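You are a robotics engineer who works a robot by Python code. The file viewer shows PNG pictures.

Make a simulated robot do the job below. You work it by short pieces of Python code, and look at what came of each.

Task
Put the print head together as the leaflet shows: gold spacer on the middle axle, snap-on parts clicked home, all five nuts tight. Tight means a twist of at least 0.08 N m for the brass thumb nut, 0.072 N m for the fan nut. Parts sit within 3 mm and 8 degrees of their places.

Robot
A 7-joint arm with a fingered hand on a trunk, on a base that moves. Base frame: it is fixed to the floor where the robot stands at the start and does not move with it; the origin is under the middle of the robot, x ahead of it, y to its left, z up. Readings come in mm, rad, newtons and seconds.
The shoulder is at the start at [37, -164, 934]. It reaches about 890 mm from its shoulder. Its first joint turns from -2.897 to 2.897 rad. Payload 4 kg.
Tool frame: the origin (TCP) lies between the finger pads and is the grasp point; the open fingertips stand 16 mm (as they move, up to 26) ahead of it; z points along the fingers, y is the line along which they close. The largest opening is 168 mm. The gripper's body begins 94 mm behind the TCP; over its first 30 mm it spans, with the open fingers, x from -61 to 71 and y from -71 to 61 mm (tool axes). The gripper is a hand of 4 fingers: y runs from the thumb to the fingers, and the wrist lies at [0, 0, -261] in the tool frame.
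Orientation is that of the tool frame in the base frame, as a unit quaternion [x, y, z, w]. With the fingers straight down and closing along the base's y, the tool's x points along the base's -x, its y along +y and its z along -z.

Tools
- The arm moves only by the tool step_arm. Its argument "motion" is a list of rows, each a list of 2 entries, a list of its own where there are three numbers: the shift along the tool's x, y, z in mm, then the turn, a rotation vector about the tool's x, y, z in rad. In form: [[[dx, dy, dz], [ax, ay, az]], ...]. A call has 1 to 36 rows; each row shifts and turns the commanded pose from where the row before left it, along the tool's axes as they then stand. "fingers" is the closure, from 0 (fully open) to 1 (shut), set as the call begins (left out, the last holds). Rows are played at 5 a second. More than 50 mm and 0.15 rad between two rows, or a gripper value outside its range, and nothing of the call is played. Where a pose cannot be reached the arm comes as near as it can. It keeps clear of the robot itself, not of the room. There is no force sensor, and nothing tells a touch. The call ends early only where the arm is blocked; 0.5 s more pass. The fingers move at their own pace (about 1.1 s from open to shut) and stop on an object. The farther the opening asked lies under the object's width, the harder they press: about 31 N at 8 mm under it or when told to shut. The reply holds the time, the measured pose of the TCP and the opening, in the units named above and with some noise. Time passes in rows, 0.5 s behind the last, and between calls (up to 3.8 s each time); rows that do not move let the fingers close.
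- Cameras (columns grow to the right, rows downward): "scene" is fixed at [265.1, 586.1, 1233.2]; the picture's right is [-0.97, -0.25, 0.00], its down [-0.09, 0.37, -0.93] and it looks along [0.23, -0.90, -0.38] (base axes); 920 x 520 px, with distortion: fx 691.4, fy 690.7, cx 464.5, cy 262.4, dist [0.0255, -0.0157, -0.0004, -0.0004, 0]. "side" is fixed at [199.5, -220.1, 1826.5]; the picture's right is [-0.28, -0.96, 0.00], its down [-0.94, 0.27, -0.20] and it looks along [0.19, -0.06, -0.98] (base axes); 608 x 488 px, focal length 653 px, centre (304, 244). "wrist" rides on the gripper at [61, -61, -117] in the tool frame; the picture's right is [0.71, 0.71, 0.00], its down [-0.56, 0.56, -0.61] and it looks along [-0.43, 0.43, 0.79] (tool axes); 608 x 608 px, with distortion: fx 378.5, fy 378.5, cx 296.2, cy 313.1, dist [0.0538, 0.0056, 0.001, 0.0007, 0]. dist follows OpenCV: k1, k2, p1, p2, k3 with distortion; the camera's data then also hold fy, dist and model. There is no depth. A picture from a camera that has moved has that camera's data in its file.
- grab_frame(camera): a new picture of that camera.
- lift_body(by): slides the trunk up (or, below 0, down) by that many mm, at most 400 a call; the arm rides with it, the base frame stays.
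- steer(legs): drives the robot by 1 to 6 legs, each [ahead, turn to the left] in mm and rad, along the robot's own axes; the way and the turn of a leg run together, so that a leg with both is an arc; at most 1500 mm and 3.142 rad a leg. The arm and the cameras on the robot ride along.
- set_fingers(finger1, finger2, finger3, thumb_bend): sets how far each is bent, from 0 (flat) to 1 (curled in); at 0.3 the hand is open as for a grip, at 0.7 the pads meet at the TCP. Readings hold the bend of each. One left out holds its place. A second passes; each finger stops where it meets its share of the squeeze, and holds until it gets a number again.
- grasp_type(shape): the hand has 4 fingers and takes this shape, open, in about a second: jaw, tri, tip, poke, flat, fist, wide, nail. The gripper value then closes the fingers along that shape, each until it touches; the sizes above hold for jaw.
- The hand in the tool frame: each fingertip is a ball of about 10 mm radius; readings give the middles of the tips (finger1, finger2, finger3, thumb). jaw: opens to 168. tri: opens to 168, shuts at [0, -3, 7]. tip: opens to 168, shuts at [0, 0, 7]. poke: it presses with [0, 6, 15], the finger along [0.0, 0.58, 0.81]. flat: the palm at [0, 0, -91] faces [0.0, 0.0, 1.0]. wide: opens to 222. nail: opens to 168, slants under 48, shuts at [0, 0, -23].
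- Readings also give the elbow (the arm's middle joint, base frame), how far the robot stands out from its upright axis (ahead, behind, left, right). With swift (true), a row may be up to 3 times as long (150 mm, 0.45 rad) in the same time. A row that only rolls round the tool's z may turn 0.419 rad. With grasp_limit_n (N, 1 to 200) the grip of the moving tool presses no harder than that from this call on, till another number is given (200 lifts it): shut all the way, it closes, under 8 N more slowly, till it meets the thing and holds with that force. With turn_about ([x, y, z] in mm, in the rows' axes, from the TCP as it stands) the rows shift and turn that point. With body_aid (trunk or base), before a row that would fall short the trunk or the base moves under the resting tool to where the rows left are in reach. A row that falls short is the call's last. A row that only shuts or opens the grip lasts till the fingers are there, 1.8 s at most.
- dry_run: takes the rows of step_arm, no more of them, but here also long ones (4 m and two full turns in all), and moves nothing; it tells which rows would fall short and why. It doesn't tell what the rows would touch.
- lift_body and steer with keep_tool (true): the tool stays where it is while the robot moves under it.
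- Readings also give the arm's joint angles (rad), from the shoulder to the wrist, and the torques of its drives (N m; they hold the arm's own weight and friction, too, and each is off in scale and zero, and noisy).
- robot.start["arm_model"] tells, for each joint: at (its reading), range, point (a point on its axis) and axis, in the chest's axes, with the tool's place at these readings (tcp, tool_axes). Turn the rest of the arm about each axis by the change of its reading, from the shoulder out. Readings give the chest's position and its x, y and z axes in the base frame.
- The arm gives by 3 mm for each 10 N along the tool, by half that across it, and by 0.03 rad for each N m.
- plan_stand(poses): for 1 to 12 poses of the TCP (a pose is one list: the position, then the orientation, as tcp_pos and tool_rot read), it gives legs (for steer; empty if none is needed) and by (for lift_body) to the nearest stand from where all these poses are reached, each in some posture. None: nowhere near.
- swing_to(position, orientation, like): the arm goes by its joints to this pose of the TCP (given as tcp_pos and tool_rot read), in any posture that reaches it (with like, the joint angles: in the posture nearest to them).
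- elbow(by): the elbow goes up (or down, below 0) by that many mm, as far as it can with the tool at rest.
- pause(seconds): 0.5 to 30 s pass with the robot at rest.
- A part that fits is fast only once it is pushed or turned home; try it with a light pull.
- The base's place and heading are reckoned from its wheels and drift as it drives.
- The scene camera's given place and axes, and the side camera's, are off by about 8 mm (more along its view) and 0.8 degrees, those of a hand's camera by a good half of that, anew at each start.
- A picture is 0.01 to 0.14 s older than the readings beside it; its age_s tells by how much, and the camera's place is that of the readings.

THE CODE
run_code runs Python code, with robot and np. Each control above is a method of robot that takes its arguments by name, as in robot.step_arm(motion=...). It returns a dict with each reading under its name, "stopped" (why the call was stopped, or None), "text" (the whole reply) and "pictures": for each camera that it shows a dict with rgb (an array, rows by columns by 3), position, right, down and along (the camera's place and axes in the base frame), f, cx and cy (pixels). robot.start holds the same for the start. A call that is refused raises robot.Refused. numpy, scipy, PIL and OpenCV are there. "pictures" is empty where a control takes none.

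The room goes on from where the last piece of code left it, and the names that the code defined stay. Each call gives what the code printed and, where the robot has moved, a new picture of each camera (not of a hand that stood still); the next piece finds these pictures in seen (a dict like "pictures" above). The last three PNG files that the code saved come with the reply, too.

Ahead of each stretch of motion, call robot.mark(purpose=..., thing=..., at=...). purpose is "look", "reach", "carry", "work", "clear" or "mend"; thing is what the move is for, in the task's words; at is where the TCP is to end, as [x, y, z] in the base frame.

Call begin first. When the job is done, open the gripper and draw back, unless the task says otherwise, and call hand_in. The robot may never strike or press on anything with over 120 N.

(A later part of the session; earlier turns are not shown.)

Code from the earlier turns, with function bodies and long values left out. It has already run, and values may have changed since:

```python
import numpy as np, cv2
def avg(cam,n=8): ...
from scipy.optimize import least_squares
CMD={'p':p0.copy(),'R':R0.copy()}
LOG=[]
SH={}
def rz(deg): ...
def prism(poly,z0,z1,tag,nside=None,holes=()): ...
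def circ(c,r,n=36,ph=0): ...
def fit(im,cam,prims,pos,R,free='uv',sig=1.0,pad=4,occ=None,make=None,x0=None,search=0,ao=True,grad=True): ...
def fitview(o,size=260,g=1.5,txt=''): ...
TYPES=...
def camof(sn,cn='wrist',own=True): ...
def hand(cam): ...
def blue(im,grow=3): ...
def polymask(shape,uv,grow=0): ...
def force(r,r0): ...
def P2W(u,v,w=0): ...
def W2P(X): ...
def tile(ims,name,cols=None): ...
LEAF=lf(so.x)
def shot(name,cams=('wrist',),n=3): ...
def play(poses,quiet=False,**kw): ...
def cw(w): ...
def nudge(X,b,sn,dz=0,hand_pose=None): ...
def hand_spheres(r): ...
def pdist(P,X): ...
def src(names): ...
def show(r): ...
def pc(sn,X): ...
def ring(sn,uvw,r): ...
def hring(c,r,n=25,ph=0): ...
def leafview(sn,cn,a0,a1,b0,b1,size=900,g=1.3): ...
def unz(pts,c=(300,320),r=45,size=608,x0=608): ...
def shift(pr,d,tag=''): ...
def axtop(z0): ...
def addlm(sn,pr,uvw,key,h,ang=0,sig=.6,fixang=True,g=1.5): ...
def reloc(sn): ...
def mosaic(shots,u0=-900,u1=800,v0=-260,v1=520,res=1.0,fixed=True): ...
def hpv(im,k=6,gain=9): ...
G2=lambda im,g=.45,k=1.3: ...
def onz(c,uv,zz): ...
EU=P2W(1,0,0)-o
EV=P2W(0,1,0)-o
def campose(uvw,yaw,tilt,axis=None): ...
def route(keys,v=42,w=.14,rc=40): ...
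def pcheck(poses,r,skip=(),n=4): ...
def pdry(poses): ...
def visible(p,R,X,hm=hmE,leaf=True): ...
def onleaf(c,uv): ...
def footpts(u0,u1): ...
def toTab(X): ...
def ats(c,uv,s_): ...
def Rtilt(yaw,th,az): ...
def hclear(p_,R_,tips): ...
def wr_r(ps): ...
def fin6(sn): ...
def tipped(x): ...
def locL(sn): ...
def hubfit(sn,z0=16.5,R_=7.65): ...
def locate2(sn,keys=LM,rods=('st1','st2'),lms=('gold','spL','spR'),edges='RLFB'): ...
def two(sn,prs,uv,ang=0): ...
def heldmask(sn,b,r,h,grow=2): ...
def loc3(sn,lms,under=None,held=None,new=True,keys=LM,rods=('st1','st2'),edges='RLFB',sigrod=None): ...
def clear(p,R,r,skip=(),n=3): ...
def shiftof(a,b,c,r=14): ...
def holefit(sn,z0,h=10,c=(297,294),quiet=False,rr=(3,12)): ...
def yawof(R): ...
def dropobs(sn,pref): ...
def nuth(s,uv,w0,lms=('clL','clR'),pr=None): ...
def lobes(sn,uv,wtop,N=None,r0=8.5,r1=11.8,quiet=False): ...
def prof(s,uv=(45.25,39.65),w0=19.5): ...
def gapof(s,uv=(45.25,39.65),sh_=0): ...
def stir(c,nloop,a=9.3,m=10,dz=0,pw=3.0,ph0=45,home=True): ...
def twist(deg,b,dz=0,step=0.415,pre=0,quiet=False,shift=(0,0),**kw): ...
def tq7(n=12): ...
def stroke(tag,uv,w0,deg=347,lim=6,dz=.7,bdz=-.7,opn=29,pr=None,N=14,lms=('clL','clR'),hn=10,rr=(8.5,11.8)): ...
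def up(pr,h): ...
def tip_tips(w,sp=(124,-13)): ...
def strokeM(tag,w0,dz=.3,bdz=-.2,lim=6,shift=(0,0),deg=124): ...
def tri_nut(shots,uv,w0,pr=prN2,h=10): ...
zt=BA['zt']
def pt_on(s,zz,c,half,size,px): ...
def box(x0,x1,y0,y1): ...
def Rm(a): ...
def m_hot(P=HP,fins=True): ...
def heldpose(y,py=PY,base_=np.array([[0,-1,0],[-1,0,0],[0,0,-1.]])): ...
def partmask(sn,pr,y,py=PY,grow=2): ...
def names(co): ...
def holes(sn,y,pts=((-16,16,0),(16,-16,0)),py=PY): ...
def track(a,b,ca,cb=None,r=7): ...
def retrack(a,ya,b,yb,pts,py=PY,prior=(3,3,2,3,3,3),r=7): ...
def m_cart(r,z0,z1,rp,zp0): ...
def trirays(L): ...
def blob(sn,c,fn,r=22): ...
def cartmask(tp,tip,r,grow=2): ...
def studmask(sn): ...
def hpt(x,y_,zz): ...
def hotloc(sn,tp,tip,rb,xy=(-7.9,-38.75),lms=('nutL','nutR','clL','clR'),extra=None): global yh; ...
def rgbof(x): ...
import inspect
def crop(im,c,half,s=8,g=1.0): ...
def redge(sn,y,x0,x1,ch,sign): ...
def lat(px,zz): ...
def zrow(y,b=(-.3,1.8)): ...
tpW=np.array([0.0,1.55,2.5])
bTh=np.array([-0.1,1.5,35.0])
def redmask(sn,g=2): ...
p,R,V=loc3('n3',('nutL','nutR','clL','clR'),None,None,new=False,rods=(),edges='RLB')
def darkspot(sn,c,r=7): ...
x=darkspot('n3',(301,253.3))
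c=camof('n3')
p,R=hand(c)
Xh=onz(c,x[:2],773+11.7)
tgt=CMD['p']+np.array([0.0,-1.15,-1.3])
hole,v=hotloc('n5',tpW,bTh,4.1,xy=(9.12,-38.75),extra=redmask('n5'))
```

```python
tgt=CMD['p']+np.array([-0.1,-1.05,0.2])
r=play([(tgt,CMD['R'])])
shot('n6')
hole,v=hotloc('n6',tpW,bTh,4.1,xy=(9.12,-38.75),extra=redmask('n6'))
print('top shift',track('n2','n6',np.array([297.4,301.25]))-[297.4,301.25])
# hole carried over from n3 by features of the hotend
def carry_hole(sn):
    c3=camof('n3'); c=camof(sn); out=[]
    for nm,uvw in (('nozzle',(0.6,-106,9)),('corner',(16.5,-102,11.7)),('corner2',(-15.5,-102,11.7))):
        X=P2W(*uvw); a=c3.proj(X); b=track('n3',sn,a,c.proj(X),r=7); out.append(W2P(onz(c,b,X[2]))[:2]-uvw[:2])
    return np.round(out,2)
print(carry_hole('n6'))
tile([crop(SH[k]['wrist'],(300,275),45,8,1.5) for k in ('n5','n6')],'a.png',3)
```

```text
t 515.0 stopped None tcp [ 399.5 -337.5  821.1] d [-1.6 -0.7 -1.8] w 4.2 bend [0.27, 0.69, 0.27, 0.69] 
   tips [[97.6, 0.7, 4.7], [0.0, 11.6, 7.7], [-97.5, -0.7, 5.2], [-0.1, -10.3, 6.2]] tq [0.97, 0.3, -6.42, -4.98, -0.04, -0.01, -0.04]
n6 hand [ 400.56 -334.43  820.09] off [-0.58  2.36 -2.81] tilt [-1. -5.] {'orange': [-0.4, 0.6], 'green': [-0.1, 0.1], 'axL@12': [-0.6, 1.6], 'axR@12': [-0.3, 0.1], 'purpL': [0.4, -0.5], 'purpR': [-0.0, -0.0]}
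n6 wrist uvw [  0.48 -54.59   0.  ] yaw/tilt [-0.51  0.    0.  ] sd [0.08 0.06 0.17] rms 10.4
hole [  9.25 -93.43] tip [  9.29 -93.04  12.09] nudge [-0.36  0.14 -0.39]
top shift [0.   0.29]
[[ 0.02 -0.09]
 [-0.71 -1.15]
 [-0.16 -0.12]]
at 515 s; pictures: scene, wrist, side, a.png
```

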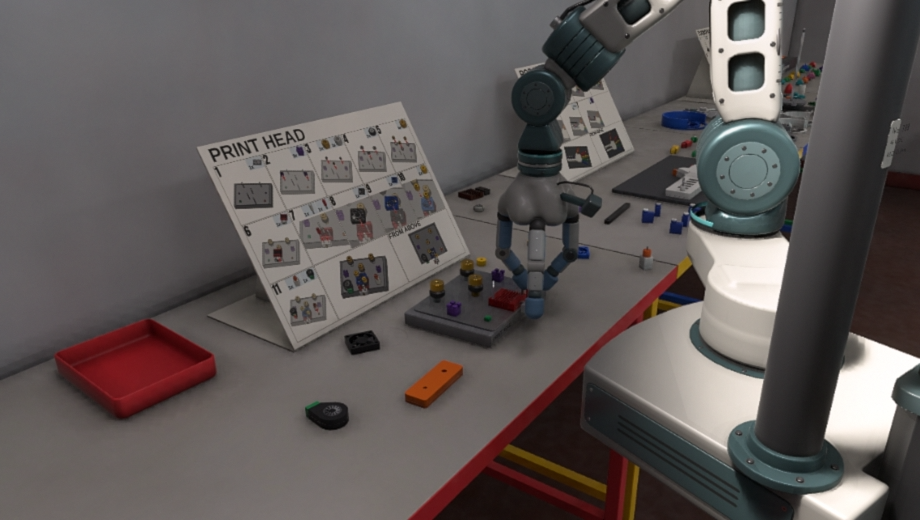

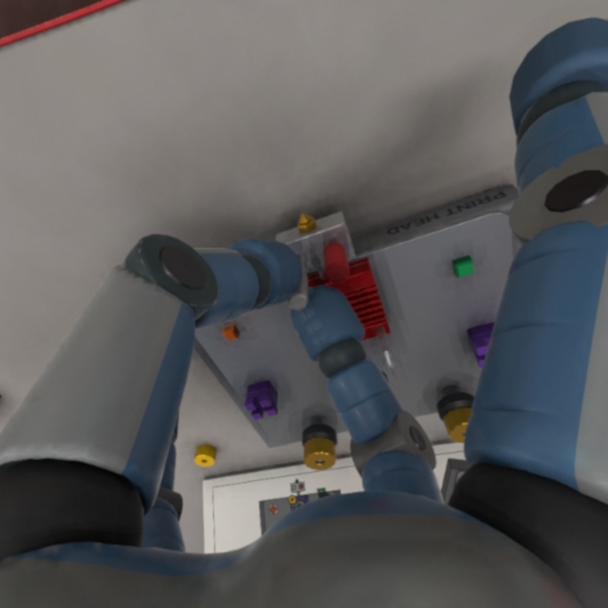

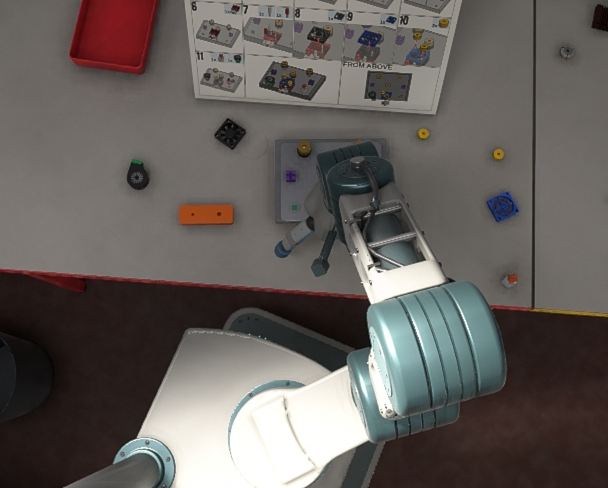

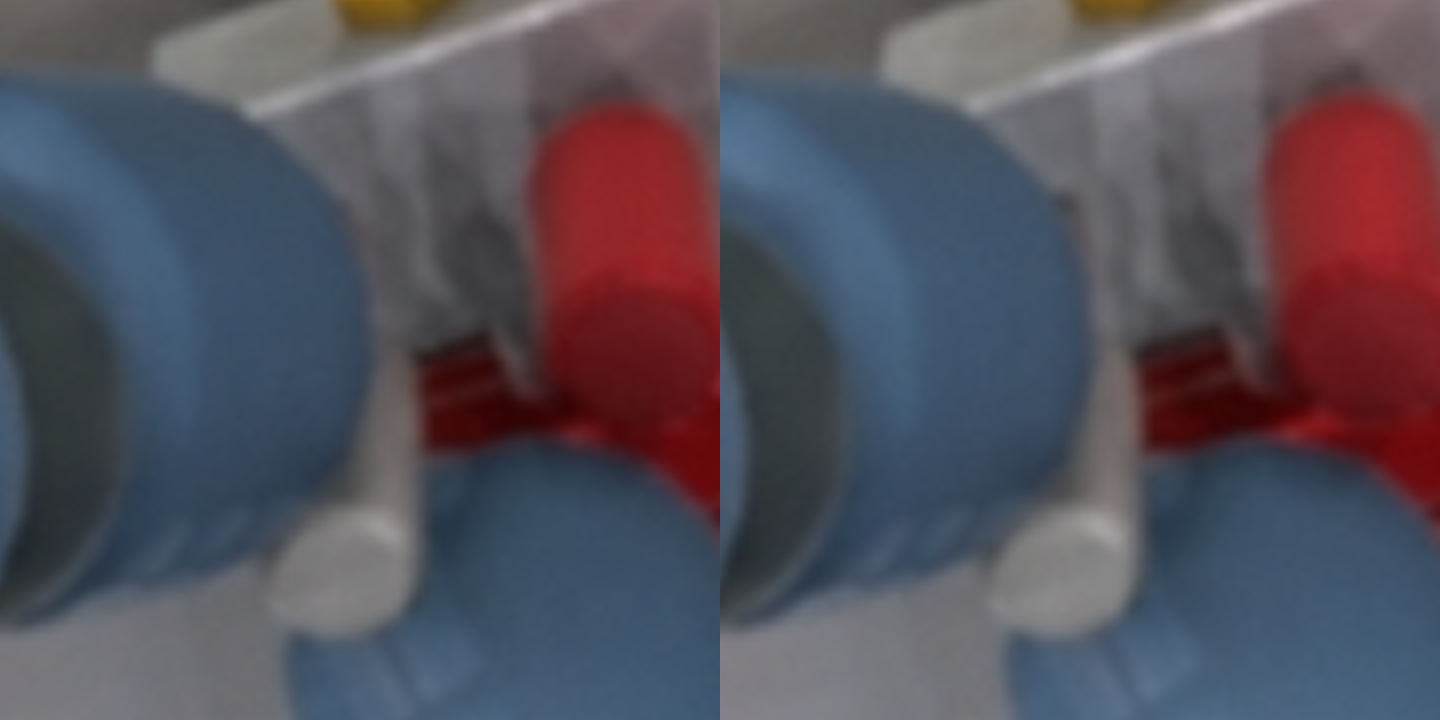

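```python
r0=LOG[-1]['r']
p0=CMD['p']+np.array([-0.25,-0.15,0])
r=play([(p0-[0,0,d],CMD['R']) for d in (.8,1.7,2.8,4)])
shot('n7')
hole,v=hotloc('n7',tpW,bTh,4.1,xy=(9.12,-38.75),extra=redmask('n7'))
print('top shift',track('n2','n7',np.array([297.4,301.25]))-[297.4,301.25]); print(carry_hole('n7')); print(force(r,r0))
tile([crop(SH[k]['wrist'],(300,275),45,8,1.5) for k in ('n6','n7')],'a.png',3)
```

```text
t 516.2 stopped None tcp [ 398.8 -337.8  819.2] d [-2.1 -0.9  0.3] w 4.2 bend [0.27, 0.69, 0.27, 0.69] 
   tips [[97.6, 0.7, 4.7], [0.0, 11.6, 7.7], [-97.5, -0.7, 5.2], [-0.1, -10.3, 6.2]] tq [0.55, 0.0, -6.66, -4.43, 0.03, -0.11, -0.01]
n7 hand [ 399.65 -334.96  816.84] off [-1.24  1.98 -2.06] tilt [-2. -6.] {'orange': [-0.3, 0.7], 'green': [0.1, 0.0], 'axL@12': [-0.1, 2.3], 'axR@12': [-0.4, 0.0], 'purpR': [-0.1, 0.0]}
n7 wrist uvw [  0.6  -54.47   0.  ] yaw/tilt [-0.38  0.    0.  ] sd [0.07 0.05 0.16] rms 10.6
hole [  9.47 -93.28] tip [ 10.06 -93.79   8.84] nudge [0.65 0.43 2.86]
top shift [-0.1   0.55]
[[-0.05 -0.63]
 [-0.    0.01]
 [-0.03 -0.66]]
[ 0.5  -0.93 -0.2 ]
at 516 s; pictures: scene, wrist, side, a.png
```

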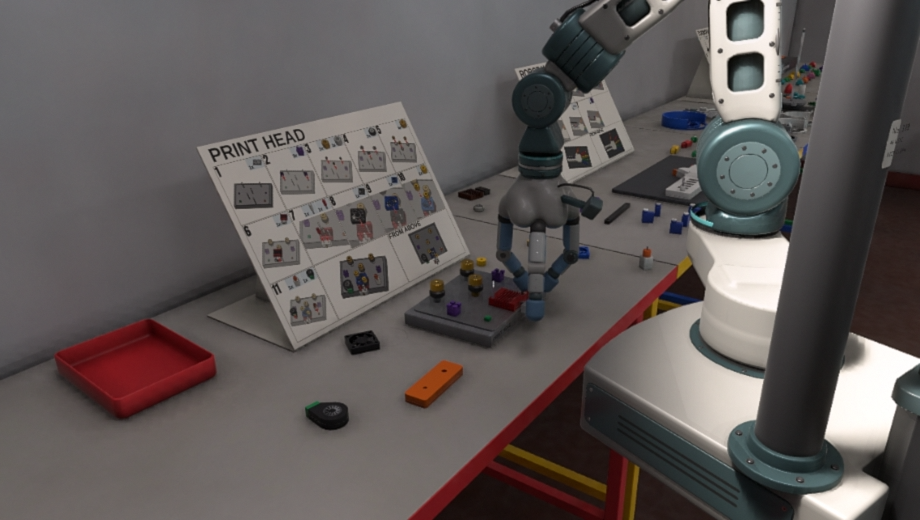

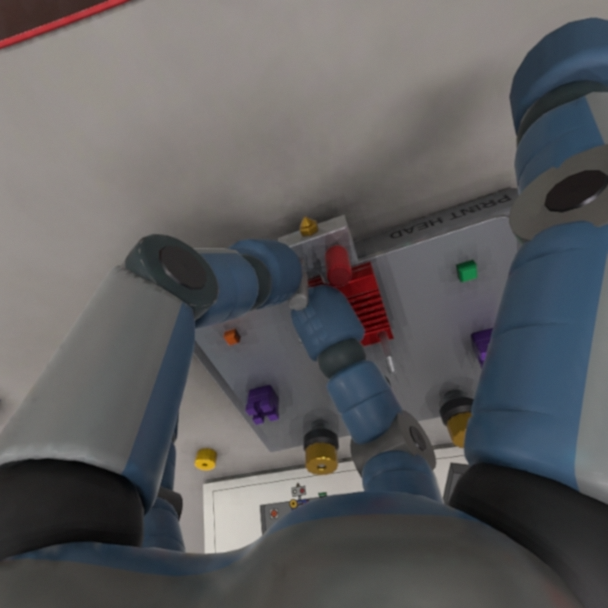

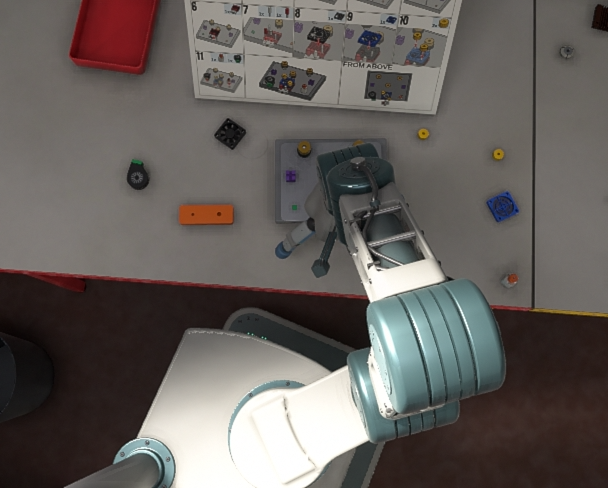

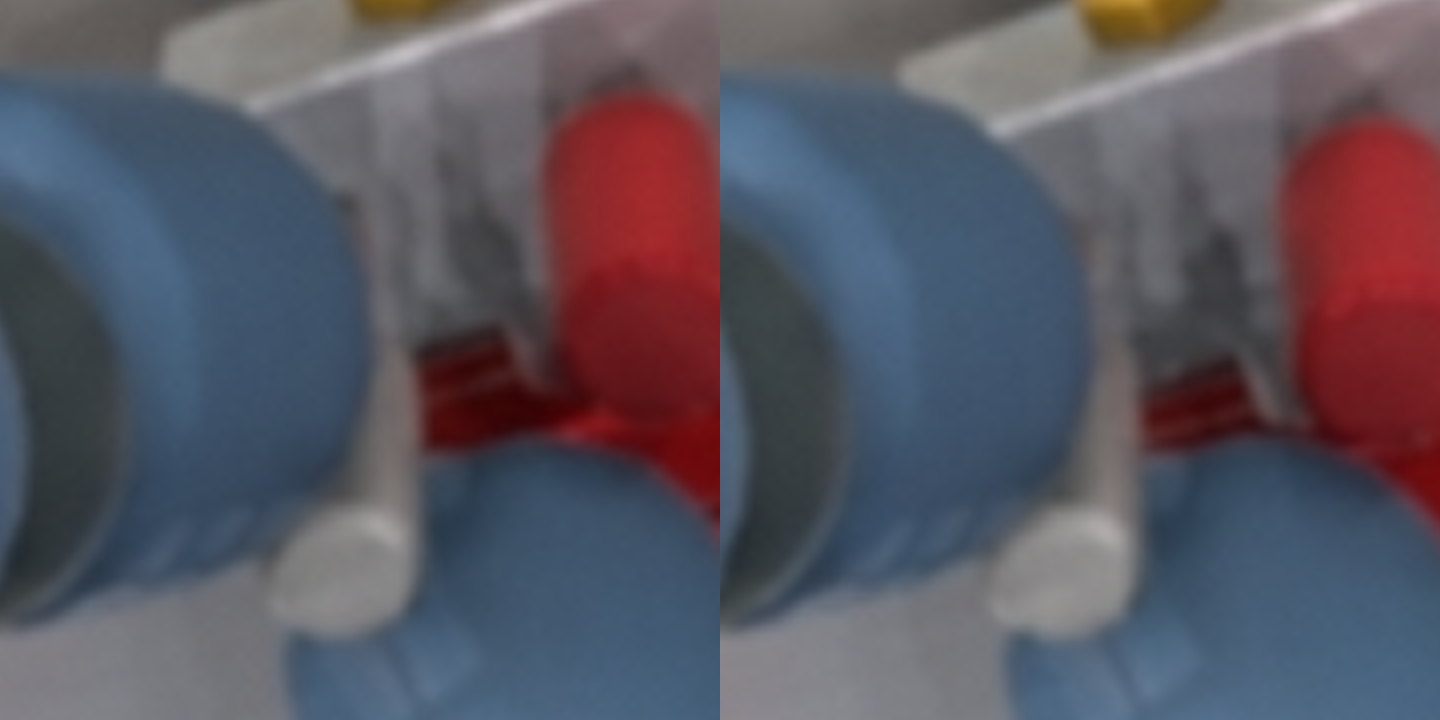

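```python
def hot_track(sn,ref='n3'):
    c3=camof(ref); c=camof(sn); out={}
    for nm,uvw in (('nozzle',(0.6,-106,9)),('blk corner',(-15.5,-102,11.7)),('redtop',(-7.4,-93.6,34)),('sink front L',(-20.5,-75.5,12)),('sink back L',(-20.5,-34,12)),('green',(-62,-54.7,7)),('orange',(63.1,-57,7))):
        X=P2W(*uvw); a=c3.proj(X); b=track(ref,sn,a,c.proj(X),r=8 if nm!='redtop' else 13); out[nm]=(W2P(onz(c,b,X[2]))[:2]-uvw[:2]).round(2).tolist()
    return out
for k in ('n4','n5','n6','n7'): print(k,hot_track(k))
def rect_view(sn,u0,u1,v0,v1,w,s=9,g=1.6):
    c=camof(sn); uu,vv=np.meshgrid(np.arange(u0,u1,1/s),np.arange(v1,v0,-1/s)); X=np.array([P2W(0,0,w)])+uu.reshape(-1,1)*np.r_[EU[:2],0]+vv.reshape(-1,1)*np.r_[EV[:2],0]; q=c.proj(X).astype(np.float32).reshape(*uu.shape,2)
    return np.clip(cv2.remap(SH[sn]['wrist']['f32'],q[...,0],q[...,1],cv2.INTER_CUBIC)*g,0,255).astype(np.uint8)
tile([rect_view(k,-32,28,-115,-22,11.7) for k in ('n3','n6','n7')],'a.png')
```

```text
n4 {'nozzle': [-0.05, -0.09], 'blk corner': [-0.14, -0.17], 'redtop': [-0.16, -0.3], 'sink front L': [-0.05, -0.19], 'sink back L': [0.05, -0.03], 'green': [-0.14, 0.04], 'orange': [0.02, -0.28]}
n5 {'nozzle': [-0.09, -0.09], 'blk corner': [-0.13, -0.1], 'redtop': [-0.14, -0.24], 'sink front L': [-0.1, -0.14], 'sink back L': [-0.04, -0.18], 'green': [-0.19, -0.01], 'orange': [0.1, -0.21]}
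n6 {'nozzle': [0.01, -0.09], 'blk corner': [-0.16, -0.11], 'redtop': [-0.2, -0.29], 'sink front L': [-0.07, -0.07], 'sink back L': [-0.04, -0.08], 'green': [-0.16, 0.05], 'orange': [0.04, -0.2]}
n7 {'nozzle': [-0.05, -0.63], 'blk corner': [-0.03, -0.66], 'redtop': [-0.36, -0.98], 'sink front L': [0.01, -0.47], 'sink back L': [0.02, 0.62], 'green': [-0.14, 0.03], 'orange': [0.02, -0.13]}
at 516 s; pictures: a.png
```

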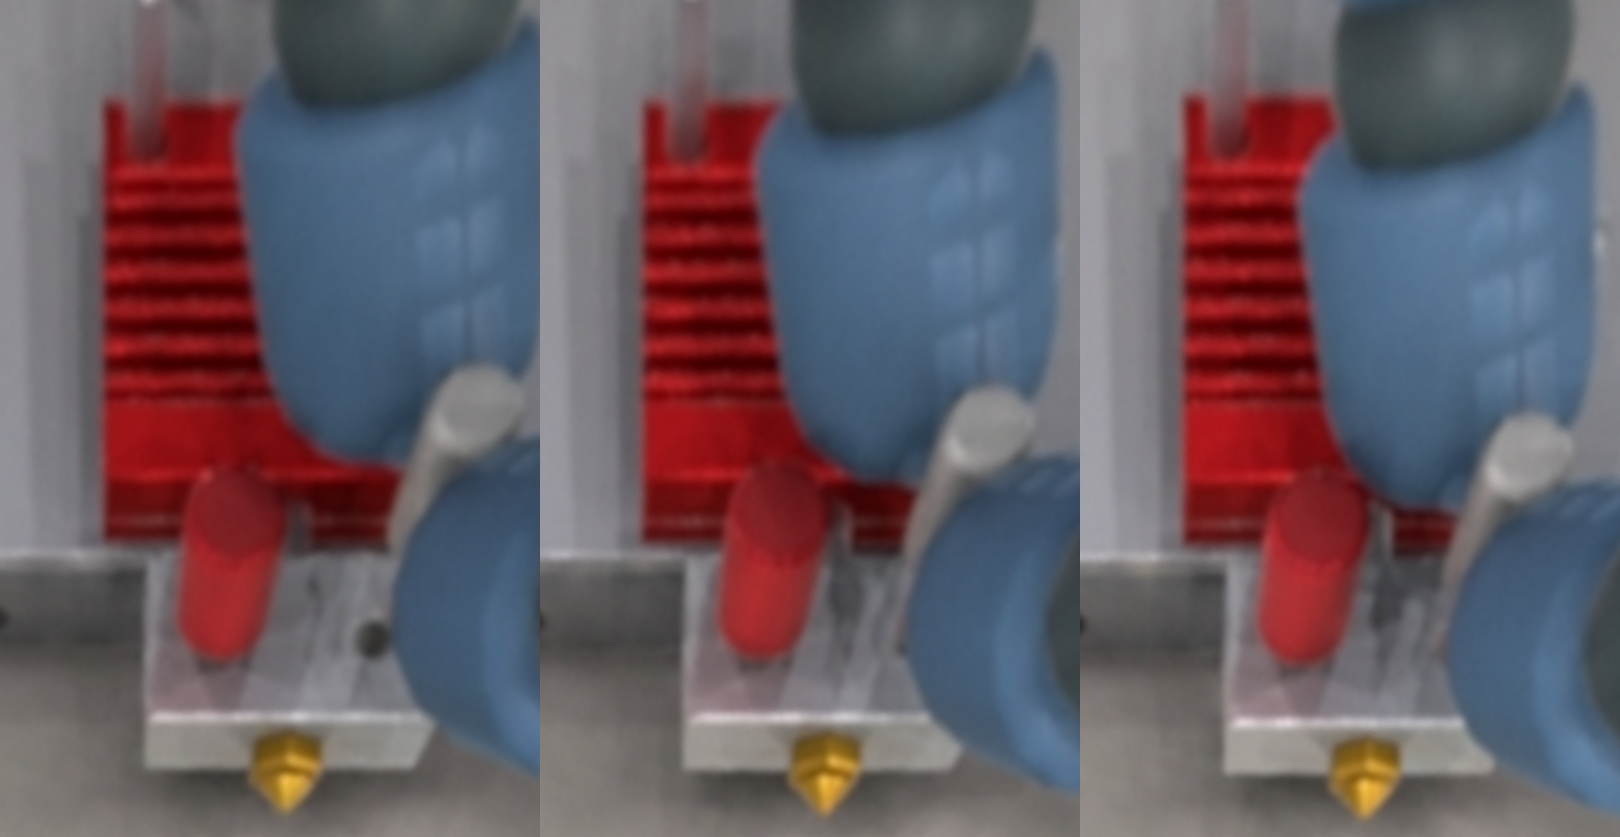

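```python
p0=CMD['p']+np.array([0.7,0.6,0])
r=play([(p0-[0,0,d],CMD['R']) for d in (-.3,0.3,1.3,2.5)])
shot('n8')
hole,v=hotloc('n8',tpW,bTh,4.1,xy=(9.12,-38.75),extra=redmask('n8'))
print('top shift',track('n2','n8',np.array([297.4,301.25]))-[297.4,301.25]); print(hot_track('n8')); print(force(r,r0))
tile([crop(SH[k]['wrist'],(300,275),45,8,1.5) for k in ('n7','n8')],'a.png',3)
```

```text
t 517.3 stopped None tcp [ 399.6 -338.4  816.4] d [-2.  -2.1 -0. ] w 4.2 bend [0.27, 0.69, 0.27, 0.69] 
   tips [[97.6, 0.7, 4.7], [0.0, 11.6, 7.7], [-97.5, -0.7, 5.2], [-0.1, -10.3, 6.2]] tq [0.31, 0.11, -6.78, -4.34, 0.02, -0.09, -0.02]
n8 hand [ 400.89 -334.74  814.15] off [-0.7   1.6  -2.25] tilt [-2. -5.] {'orange': [-0.6, 0.7], 'green': [0.1, 0.0], 'axL@12': [-0.3, 2.3], 'axR@12': [-0.6, -0.1], 'purpR': [-0.2, -0.1]}
n8 wrist uvw [  0.44 -54.51   0.  ] yaw/tilt [-0.55  0.    0.  ] sd [0.07 0.05 0.16] rms 10.5
hole [  9.19 -93.35] tip [  9.48 -92.66   6.15] nudge [-0.58  0.47  5.55]
top shift [0.3 0.3]
{'nozzle': [-0.0, 0.01], 'blk corner': [-0.12, -0.01], 'redtop': [-0.5, -0.1], 'sink front L': [-0.03, -0.05], 'sink back L': [0.02, 0.07], 'green': [-0.18, 0.18], 'orange': [0.16, 0.12]}
[ 0.56 -1.14 -0.42]
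at 517 s; pictures: scene, wrist, side, a.png
```

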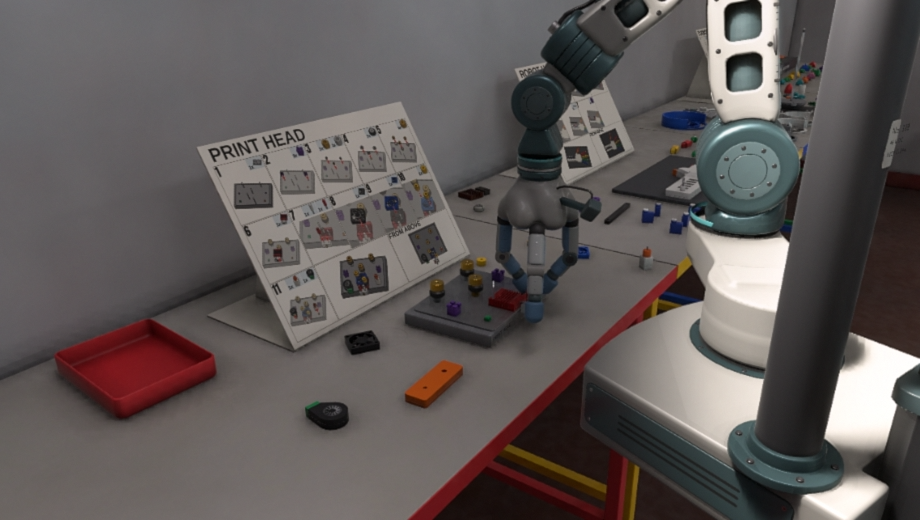

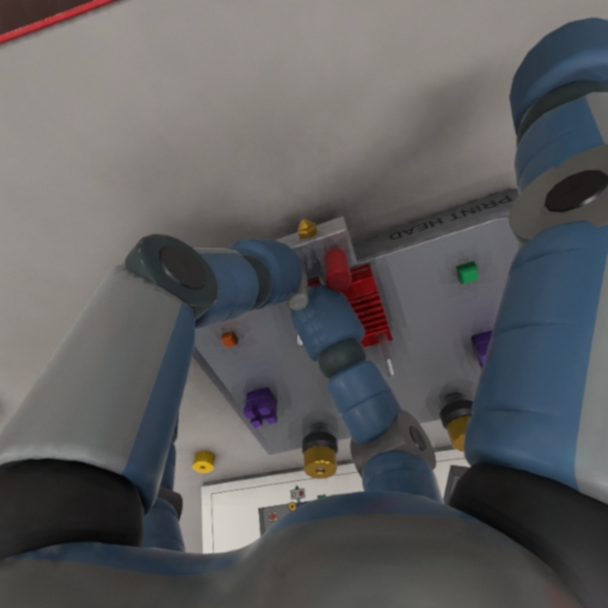

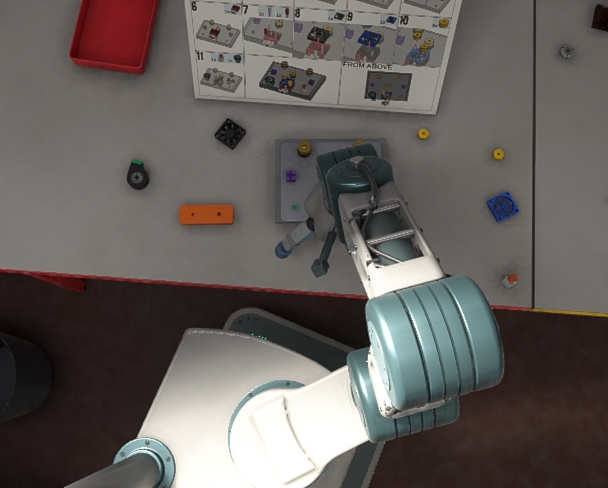

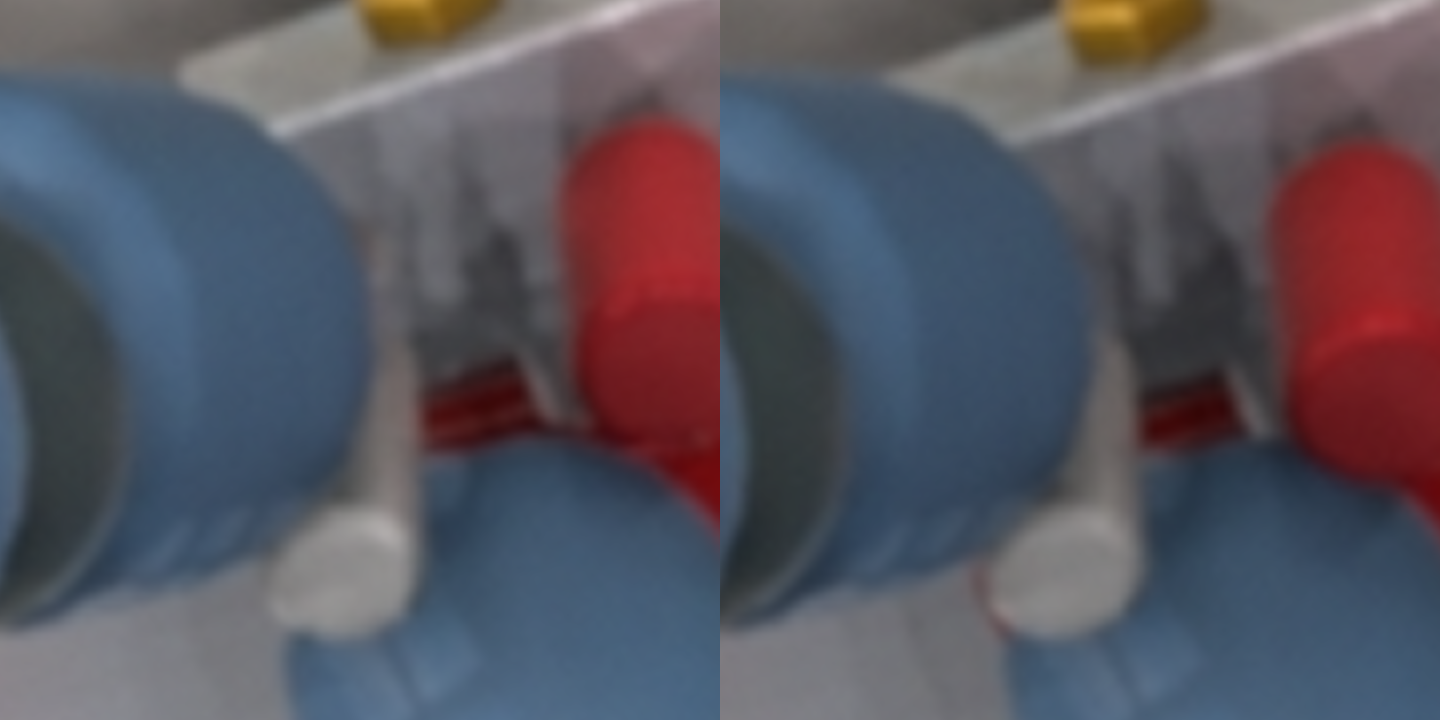

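```python
p0=CMD['p']+np.array([-0.2,0.0,0])
r=play([(p0-[0,0,d],CMD['R']) for d in (1,2,3)])
shot('n9')
hole,v=hotloc('n9',tpW,bTh,4.1,xy=(9.12,-38.75),extra=redmask('n9'))
print('top shift',track('n2','n9',np.array([297.4,301.25]))-[297.4,301.25]); print(hot_track('n9')); print(force(r,r0))
print(clear(CMD['p']+[-.7,1.6,-2.2],CMD['R'],tip_tips(13,(100,3)),n=4))
tile([crop(SH[k]['wrist'],(300,285),55,7,1.5) for k in ('n8','n9')],'a.png',3)
```

```text
t 518.3 stopped None tcp [ 399.8 -337.2  811.8] d [-1.6 -0.9 -1.6] w 4.2 bend [0.27, 0.69, 0.27, 0.69] 
   tips [[97.6, 0.7, 4.7], [0.6, 10.5, 6.3], [-97.5, -0.7, 5.2], [-0.1, -10.3, 6.2]] tq [0.25, 0.19, -6.57, -4.76, 0.04, -0.03, 0.02]
n9 hand [ 400.77 -334.59  811.55] off [-0.61  1.75 -1.85] tilt [-3. -7.] {'orange': [-0.6, 0.6], 'green': [0.0, 0.1], 'axL@12': [0.2, 2.4], 'axR@12': [-0.5, 0.2], 'purpR': [-0.1, -0.0]}
n9 wrist uvw [  0.3  -54.88   0.  ] yaw/tilt [-0.58  0.    0.  ] sd [0.08 0.06 0.18] rms 11.2
hole [  9.03 -93.72] tip [  9.47 -92.83   3.55] nudge [-0.74  0.66  8.15]
top shift [0.21 0.2 ]
{'nozzle': [-0.34, -0.46], 'blk corner': [-0.35, -0.33], 'redtop': [-0.83, -0.85], 'sink front L': [-0.14, -0.39], 'sink back L': [0.16, -0.36], 'green': [-0.12, -0.06], 'orange': [-0.06, -0.09]}
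[-0.16 -0.92  0.24]
[(0.9, 'st2'), (2.5, 'redM'), (7.3, 'sinkM'), (8.8, 'blockM')]
at 518 s; pictures: scene, wrist, side, a.png
```

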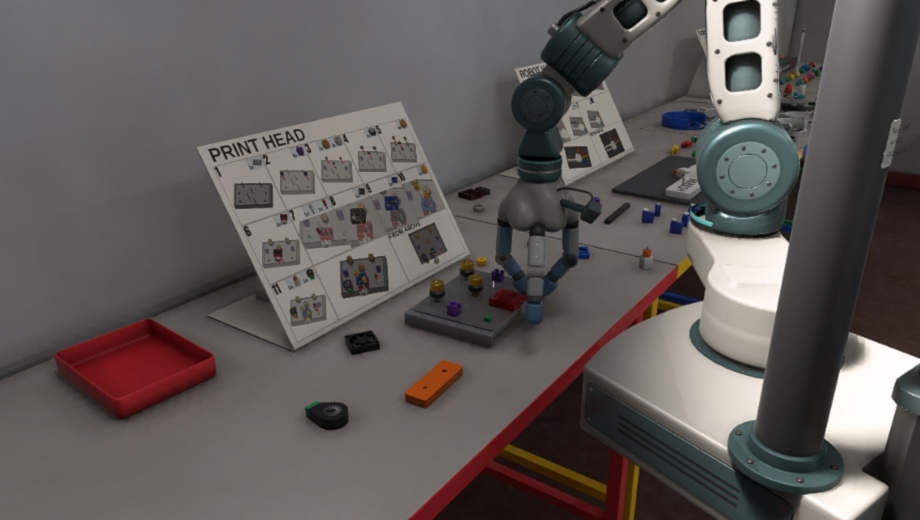

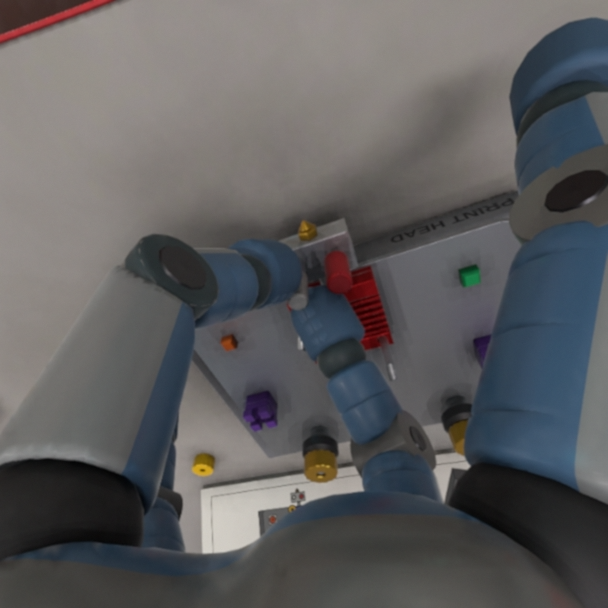

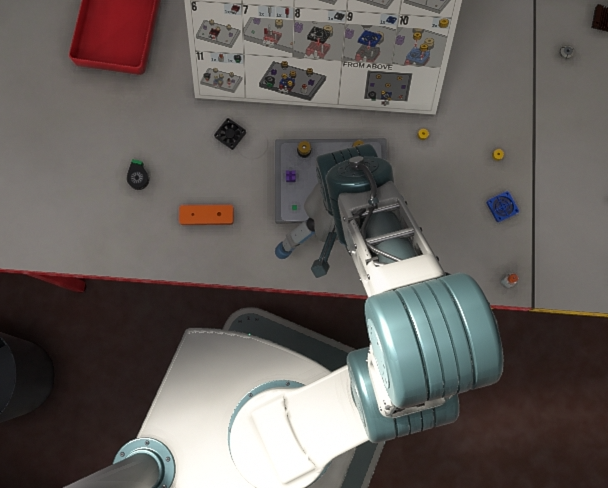

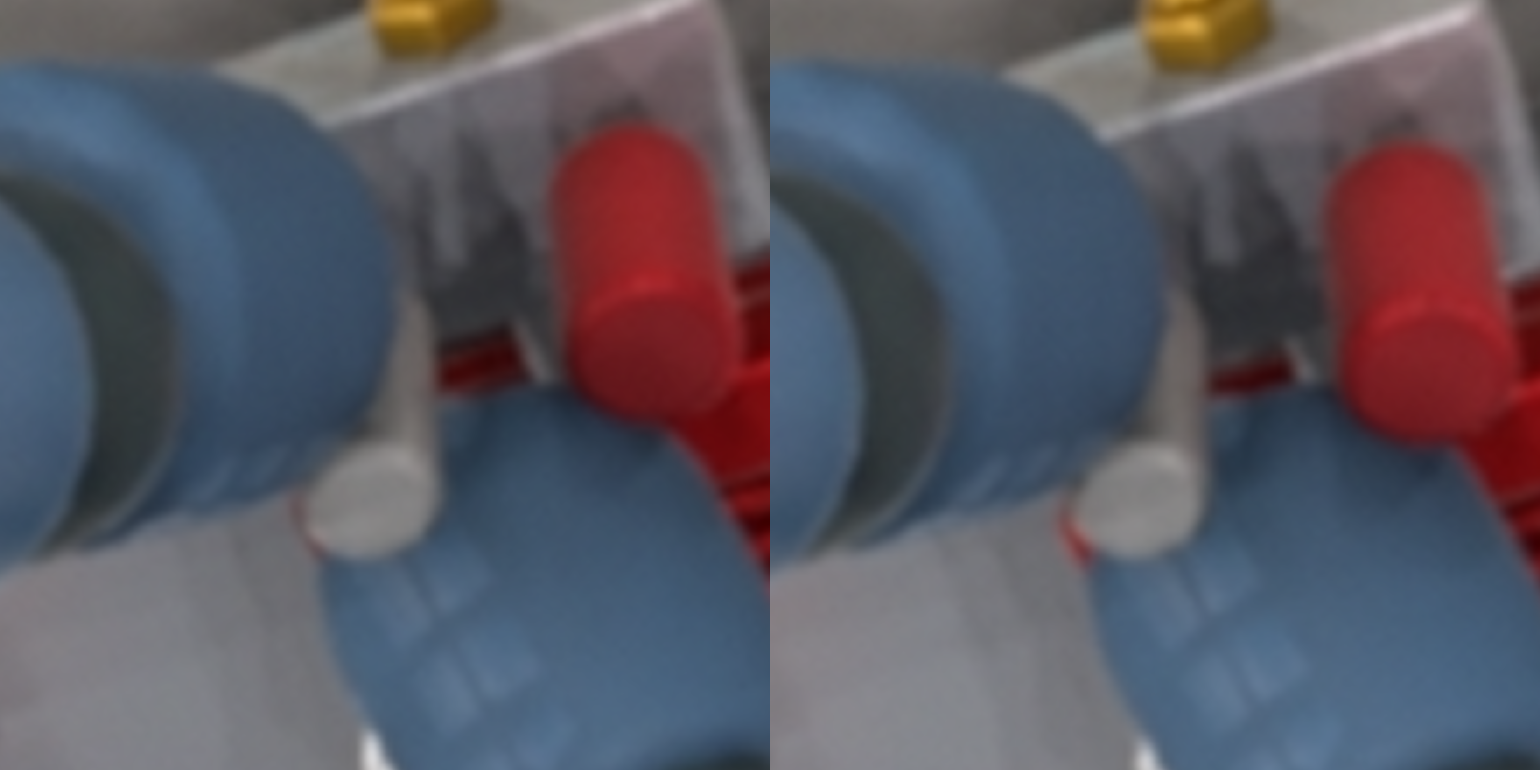

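```python
print([ (k,list(c for c in SH[k] if c!='log')) for k in list(SH)[:30]])
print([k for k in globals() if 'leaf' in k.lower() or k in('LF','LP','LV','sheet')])
V=[]
for k in ('k1','k3','k5','m1','m2','n1','n2','j5','j7','j9'):
    c=camof(k); q=c.proj(np.array([620,-207,zt+8.])); d=np.linalg.norm(c.t-[620,-207,zt]); print(k,q.round(),d.round())
    if 20<q[0]<590 and 20<q[1]<590: V.append(crop(SH[k]['wrist'],q,45,4,3.0))
tile(V,'a.png',4)
```

```text
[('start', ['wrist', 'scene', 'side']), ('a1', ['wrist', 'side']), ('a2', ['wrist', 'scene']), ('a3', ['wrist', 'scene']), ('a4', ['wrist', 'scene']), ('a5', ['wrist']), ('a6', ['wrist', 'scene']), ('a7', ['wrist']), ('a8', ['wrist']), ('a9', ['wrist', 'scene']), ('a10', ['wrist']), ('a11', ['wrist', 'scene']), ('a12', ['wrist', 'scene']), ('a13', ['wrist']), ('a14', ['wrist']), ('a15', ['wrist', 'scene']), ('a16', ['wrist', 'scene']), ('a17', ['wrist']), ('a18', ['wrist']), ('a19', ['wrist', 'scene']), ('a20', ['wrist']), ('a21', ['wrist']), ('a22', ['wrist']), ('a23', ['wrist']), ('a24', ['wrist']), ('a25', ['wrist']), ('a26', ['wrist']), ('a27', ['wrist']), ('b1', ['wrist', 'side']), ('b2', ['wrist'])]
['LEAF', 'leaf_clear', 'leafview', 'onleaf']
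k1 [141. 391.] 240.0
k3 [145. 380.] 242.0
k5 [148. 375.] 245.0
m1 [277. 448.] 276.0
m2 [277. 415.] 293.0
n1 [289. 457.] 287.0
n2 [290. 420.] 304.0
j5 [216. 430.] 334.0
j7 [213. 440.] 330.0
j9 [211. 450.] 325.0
at 518 s; pictures: a.png
```

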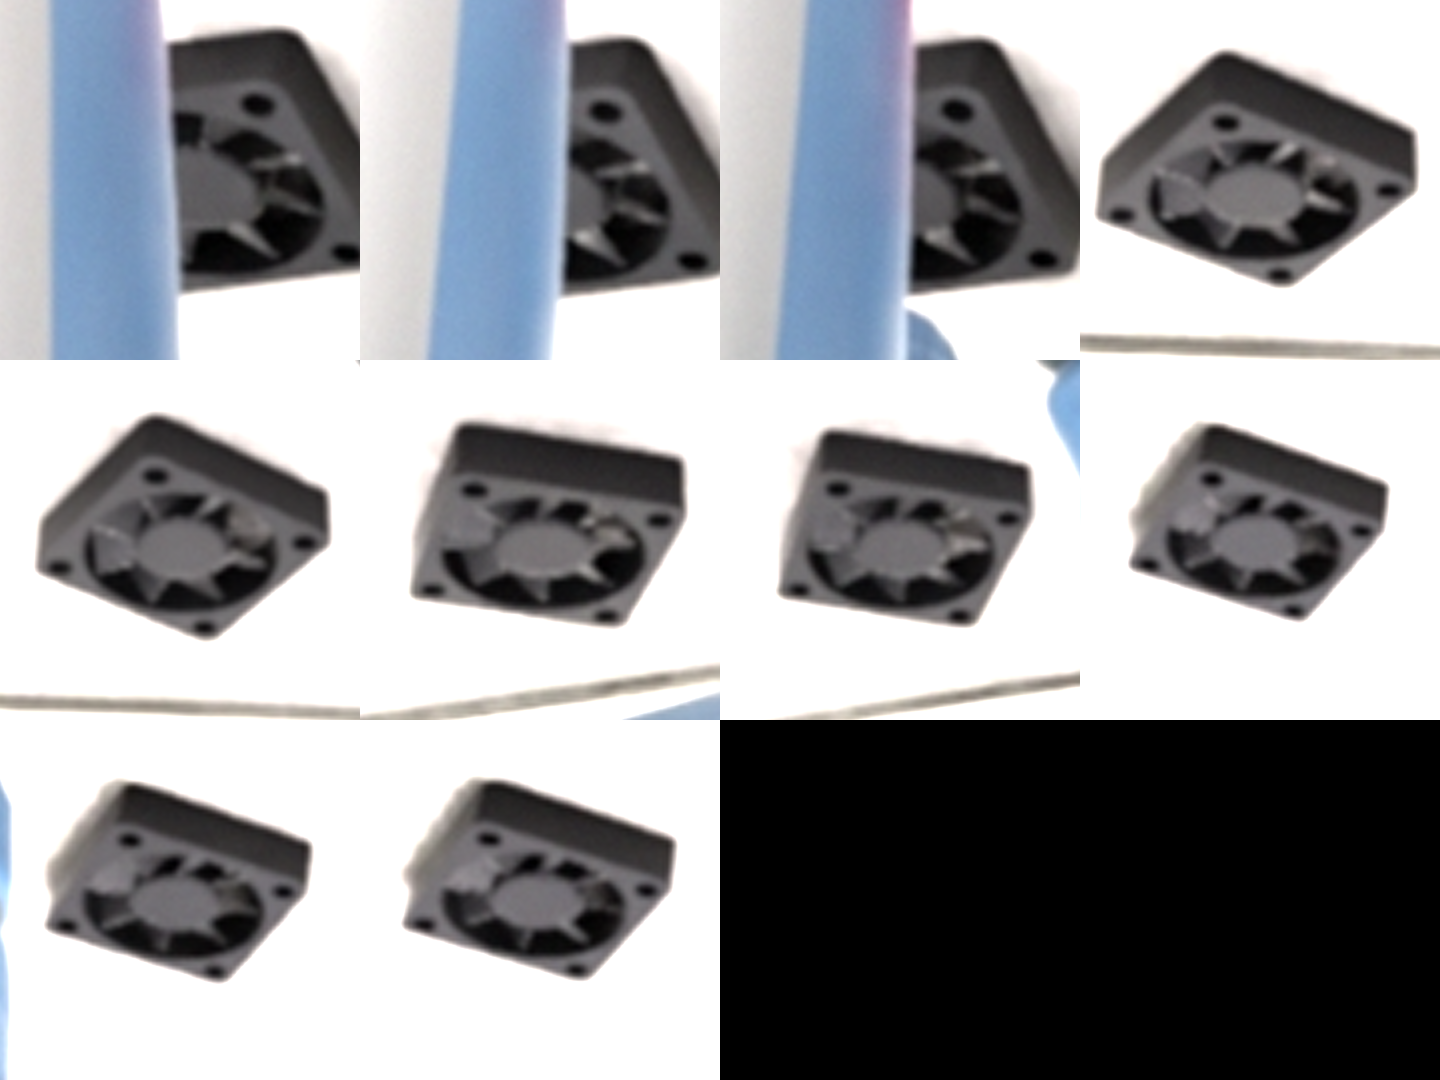

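```python
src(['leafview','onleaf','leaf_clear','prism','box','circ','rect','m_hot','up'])
print(LEAF)
print(TYPES.keys())
im=avg('side',6)
tile([crop(im,(327,50),140,6,1.2)[300:1300]],'a.png')
print(len(SH))
```

```text
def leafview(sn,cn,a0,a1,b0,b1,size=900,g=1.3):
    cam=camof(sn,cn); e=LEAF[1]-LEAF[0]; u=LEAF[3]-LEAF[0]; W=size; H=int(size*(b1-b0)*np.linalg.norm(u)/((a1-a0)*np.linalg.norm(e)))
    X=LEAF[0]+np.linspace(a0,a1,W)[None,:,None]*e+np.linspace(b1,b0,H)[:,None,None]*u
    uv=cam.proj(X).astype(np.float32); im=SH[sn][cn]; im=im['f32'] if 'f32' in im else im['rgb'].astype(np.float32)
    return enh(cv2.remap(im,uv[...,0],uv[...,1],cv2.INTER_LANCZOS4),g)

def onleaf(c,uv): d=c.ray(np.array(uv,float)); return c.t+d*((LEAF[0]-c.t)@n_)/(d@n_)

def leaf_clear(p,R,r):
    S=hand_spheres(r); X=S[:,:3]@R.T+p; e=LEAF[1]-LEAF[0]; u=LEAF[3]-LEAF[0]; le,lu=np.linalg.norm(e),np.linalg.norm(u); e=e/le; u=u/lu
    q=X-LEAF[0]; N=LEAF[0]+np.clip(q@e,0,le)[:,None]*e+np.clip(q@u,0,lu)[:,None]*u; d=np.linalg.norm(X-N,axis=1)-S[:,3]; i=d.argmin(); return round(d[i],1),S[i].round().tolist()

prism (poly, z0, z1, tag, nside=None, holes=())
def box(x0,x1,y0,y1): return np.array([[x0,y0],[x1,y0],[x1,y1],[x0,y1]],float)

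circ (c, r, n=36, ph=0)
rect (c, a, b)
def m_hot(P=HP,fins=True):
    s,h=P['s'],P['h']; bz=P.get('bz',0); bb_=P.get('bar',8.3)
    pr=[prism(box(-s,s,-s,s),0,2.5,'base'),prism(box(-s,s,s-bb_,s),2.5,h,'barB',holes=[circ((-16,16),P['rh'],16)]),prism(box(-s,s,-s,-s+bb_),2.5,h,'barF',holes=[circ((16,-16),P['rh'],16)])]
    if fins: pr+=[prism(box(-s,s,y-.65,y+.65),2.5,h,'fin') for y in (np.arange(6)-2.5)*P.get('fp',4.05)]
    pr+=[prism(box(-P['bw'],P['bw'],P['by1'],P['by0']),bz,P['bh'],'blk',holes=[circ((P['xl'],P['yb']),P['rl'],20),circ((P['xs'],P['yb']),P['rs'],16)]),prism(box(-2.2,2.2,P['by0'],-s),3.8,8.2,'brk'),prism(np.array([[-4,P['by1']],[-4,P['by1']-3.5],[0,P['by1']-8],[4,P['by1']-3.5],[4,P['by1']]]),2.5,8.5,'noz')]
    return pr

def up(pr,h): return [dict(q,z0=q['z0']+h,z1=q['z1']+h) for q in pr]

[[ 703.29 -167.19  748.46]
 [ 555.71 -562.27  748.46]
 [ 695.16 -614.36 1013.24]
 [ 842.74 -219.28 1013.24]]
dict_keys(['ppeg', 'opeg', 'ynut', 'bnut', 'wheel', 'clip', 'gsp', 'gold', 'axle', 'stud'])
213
at 518 s; pictures: a.png
```

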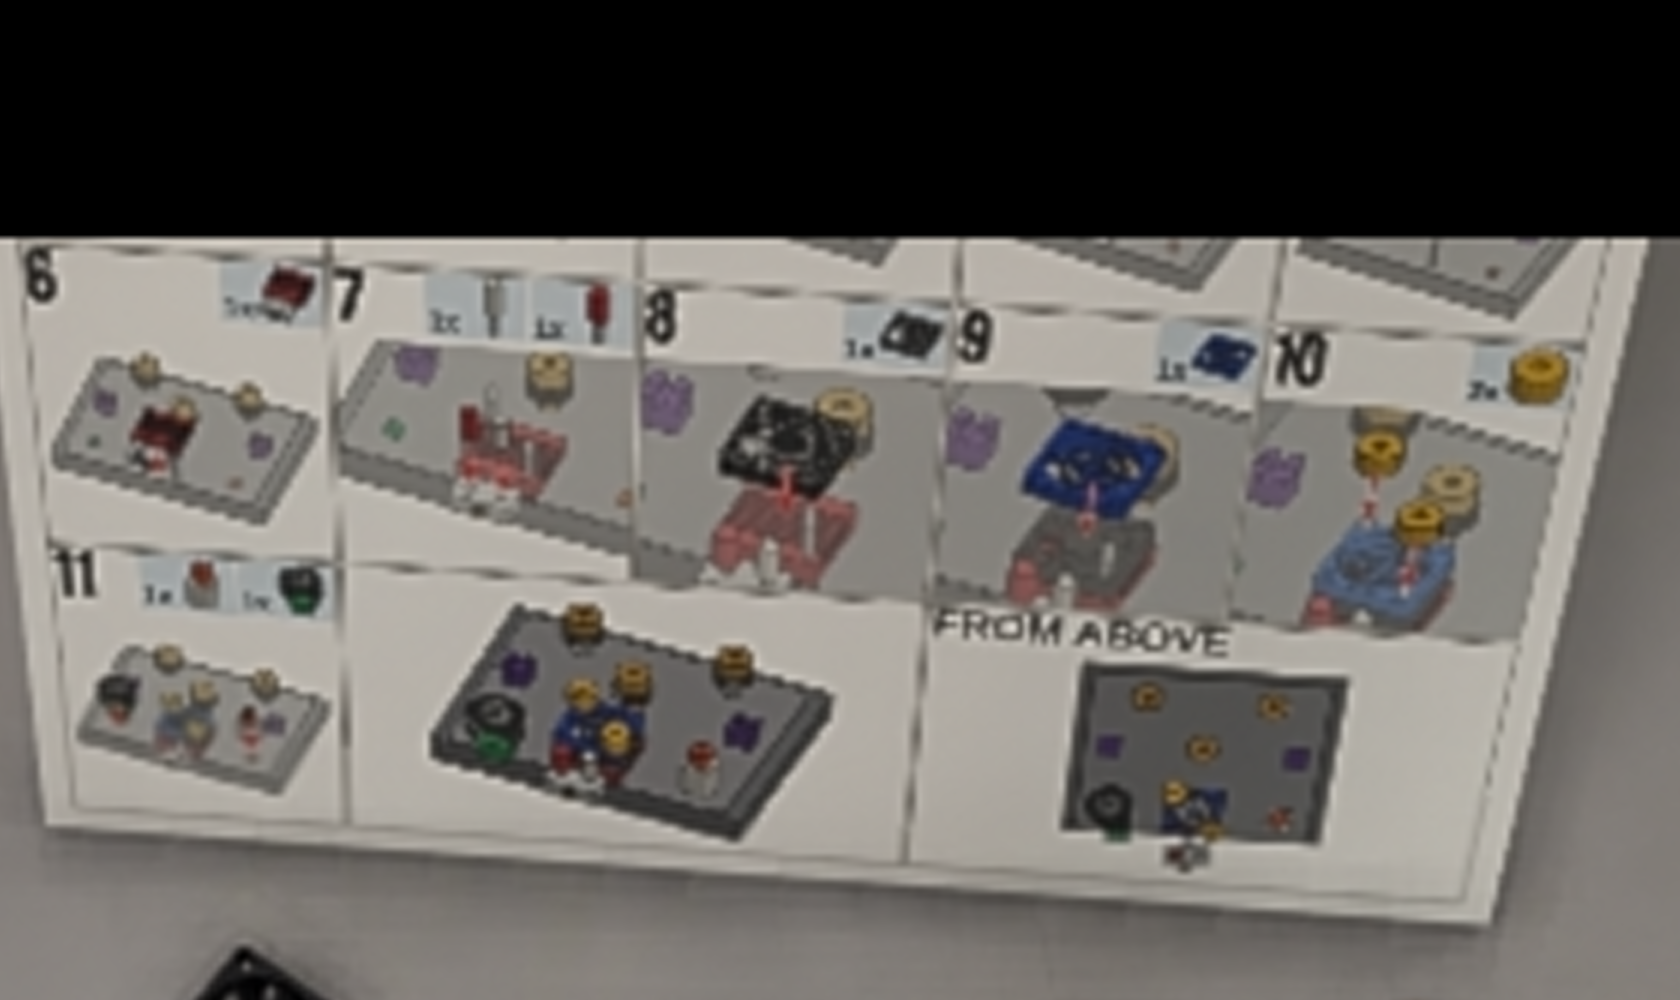

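```python
def rsq(s,r,n=4):
    P=[]
    for k,(a,b) in enumerate(((1,1),(-1,1),(-1,-1),(1,-1))):
        for t in np.linspace(0,np.pi/2,n): P.append([a*(s-r)+r*np.cos(t+k*np.pi/2),b*(s-r)+r*np.sin(t+k*np.pi/2)])
    return np.array(P)
def m_fan(s=20.5,h=10,rc=2.5,rh=2.3,ro=18,d=16):
    return [prism(rsq(s,rc),0,h,'fan',holes=[circ((a*d,b*d),rh,16) for a in(-1,1) for b in(-1,1)]+[circ((0,0),ro,36)])]
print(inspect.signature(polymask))
def ringW(sn,X,r,n=32): a=np.linspace(0,2*np.pi,n,endpoint=False); return camof(sn).proj(np.array(X)+r*np.c_[np.cos(a),np.sin(a),0*a])
V=[];RES={}
for k in ('m1','m2','n1','n2'):
    cam=camof(k); im=SH[k]['wrist']; x0=[620.5,-207,40,20.5,10,2.5]
    oc=polymask((608,608,3),ringW(k,[620.5,-207,zt+10],16),0)|blue(im,2)
    mk=lambda x:(m_fan(x[3],x[4],x[5]),[x[0],x[1],zt],rz(x[2]))
    o=fit(im,cam,*mk(x0),make=mk,x0=(x0,[.2,.2,.5,.15,.15,.3]),ao=False,occ=oc,pad=4); print(k,o['x'],o['rms']); V.append(fitview(o,380,3,k)); RES[k]=o['x']
tile(V,'a.png')
```

```text
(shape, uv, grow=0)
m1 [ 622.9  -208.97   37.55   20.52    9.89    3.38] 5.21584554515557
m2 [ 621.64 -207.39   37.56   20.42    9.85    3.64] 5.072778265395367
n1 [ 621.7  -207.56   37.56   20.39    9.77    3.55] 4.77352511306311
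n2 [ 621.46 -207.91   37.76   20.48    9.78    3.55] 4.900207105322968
at 518 s; pictures: a.png
```

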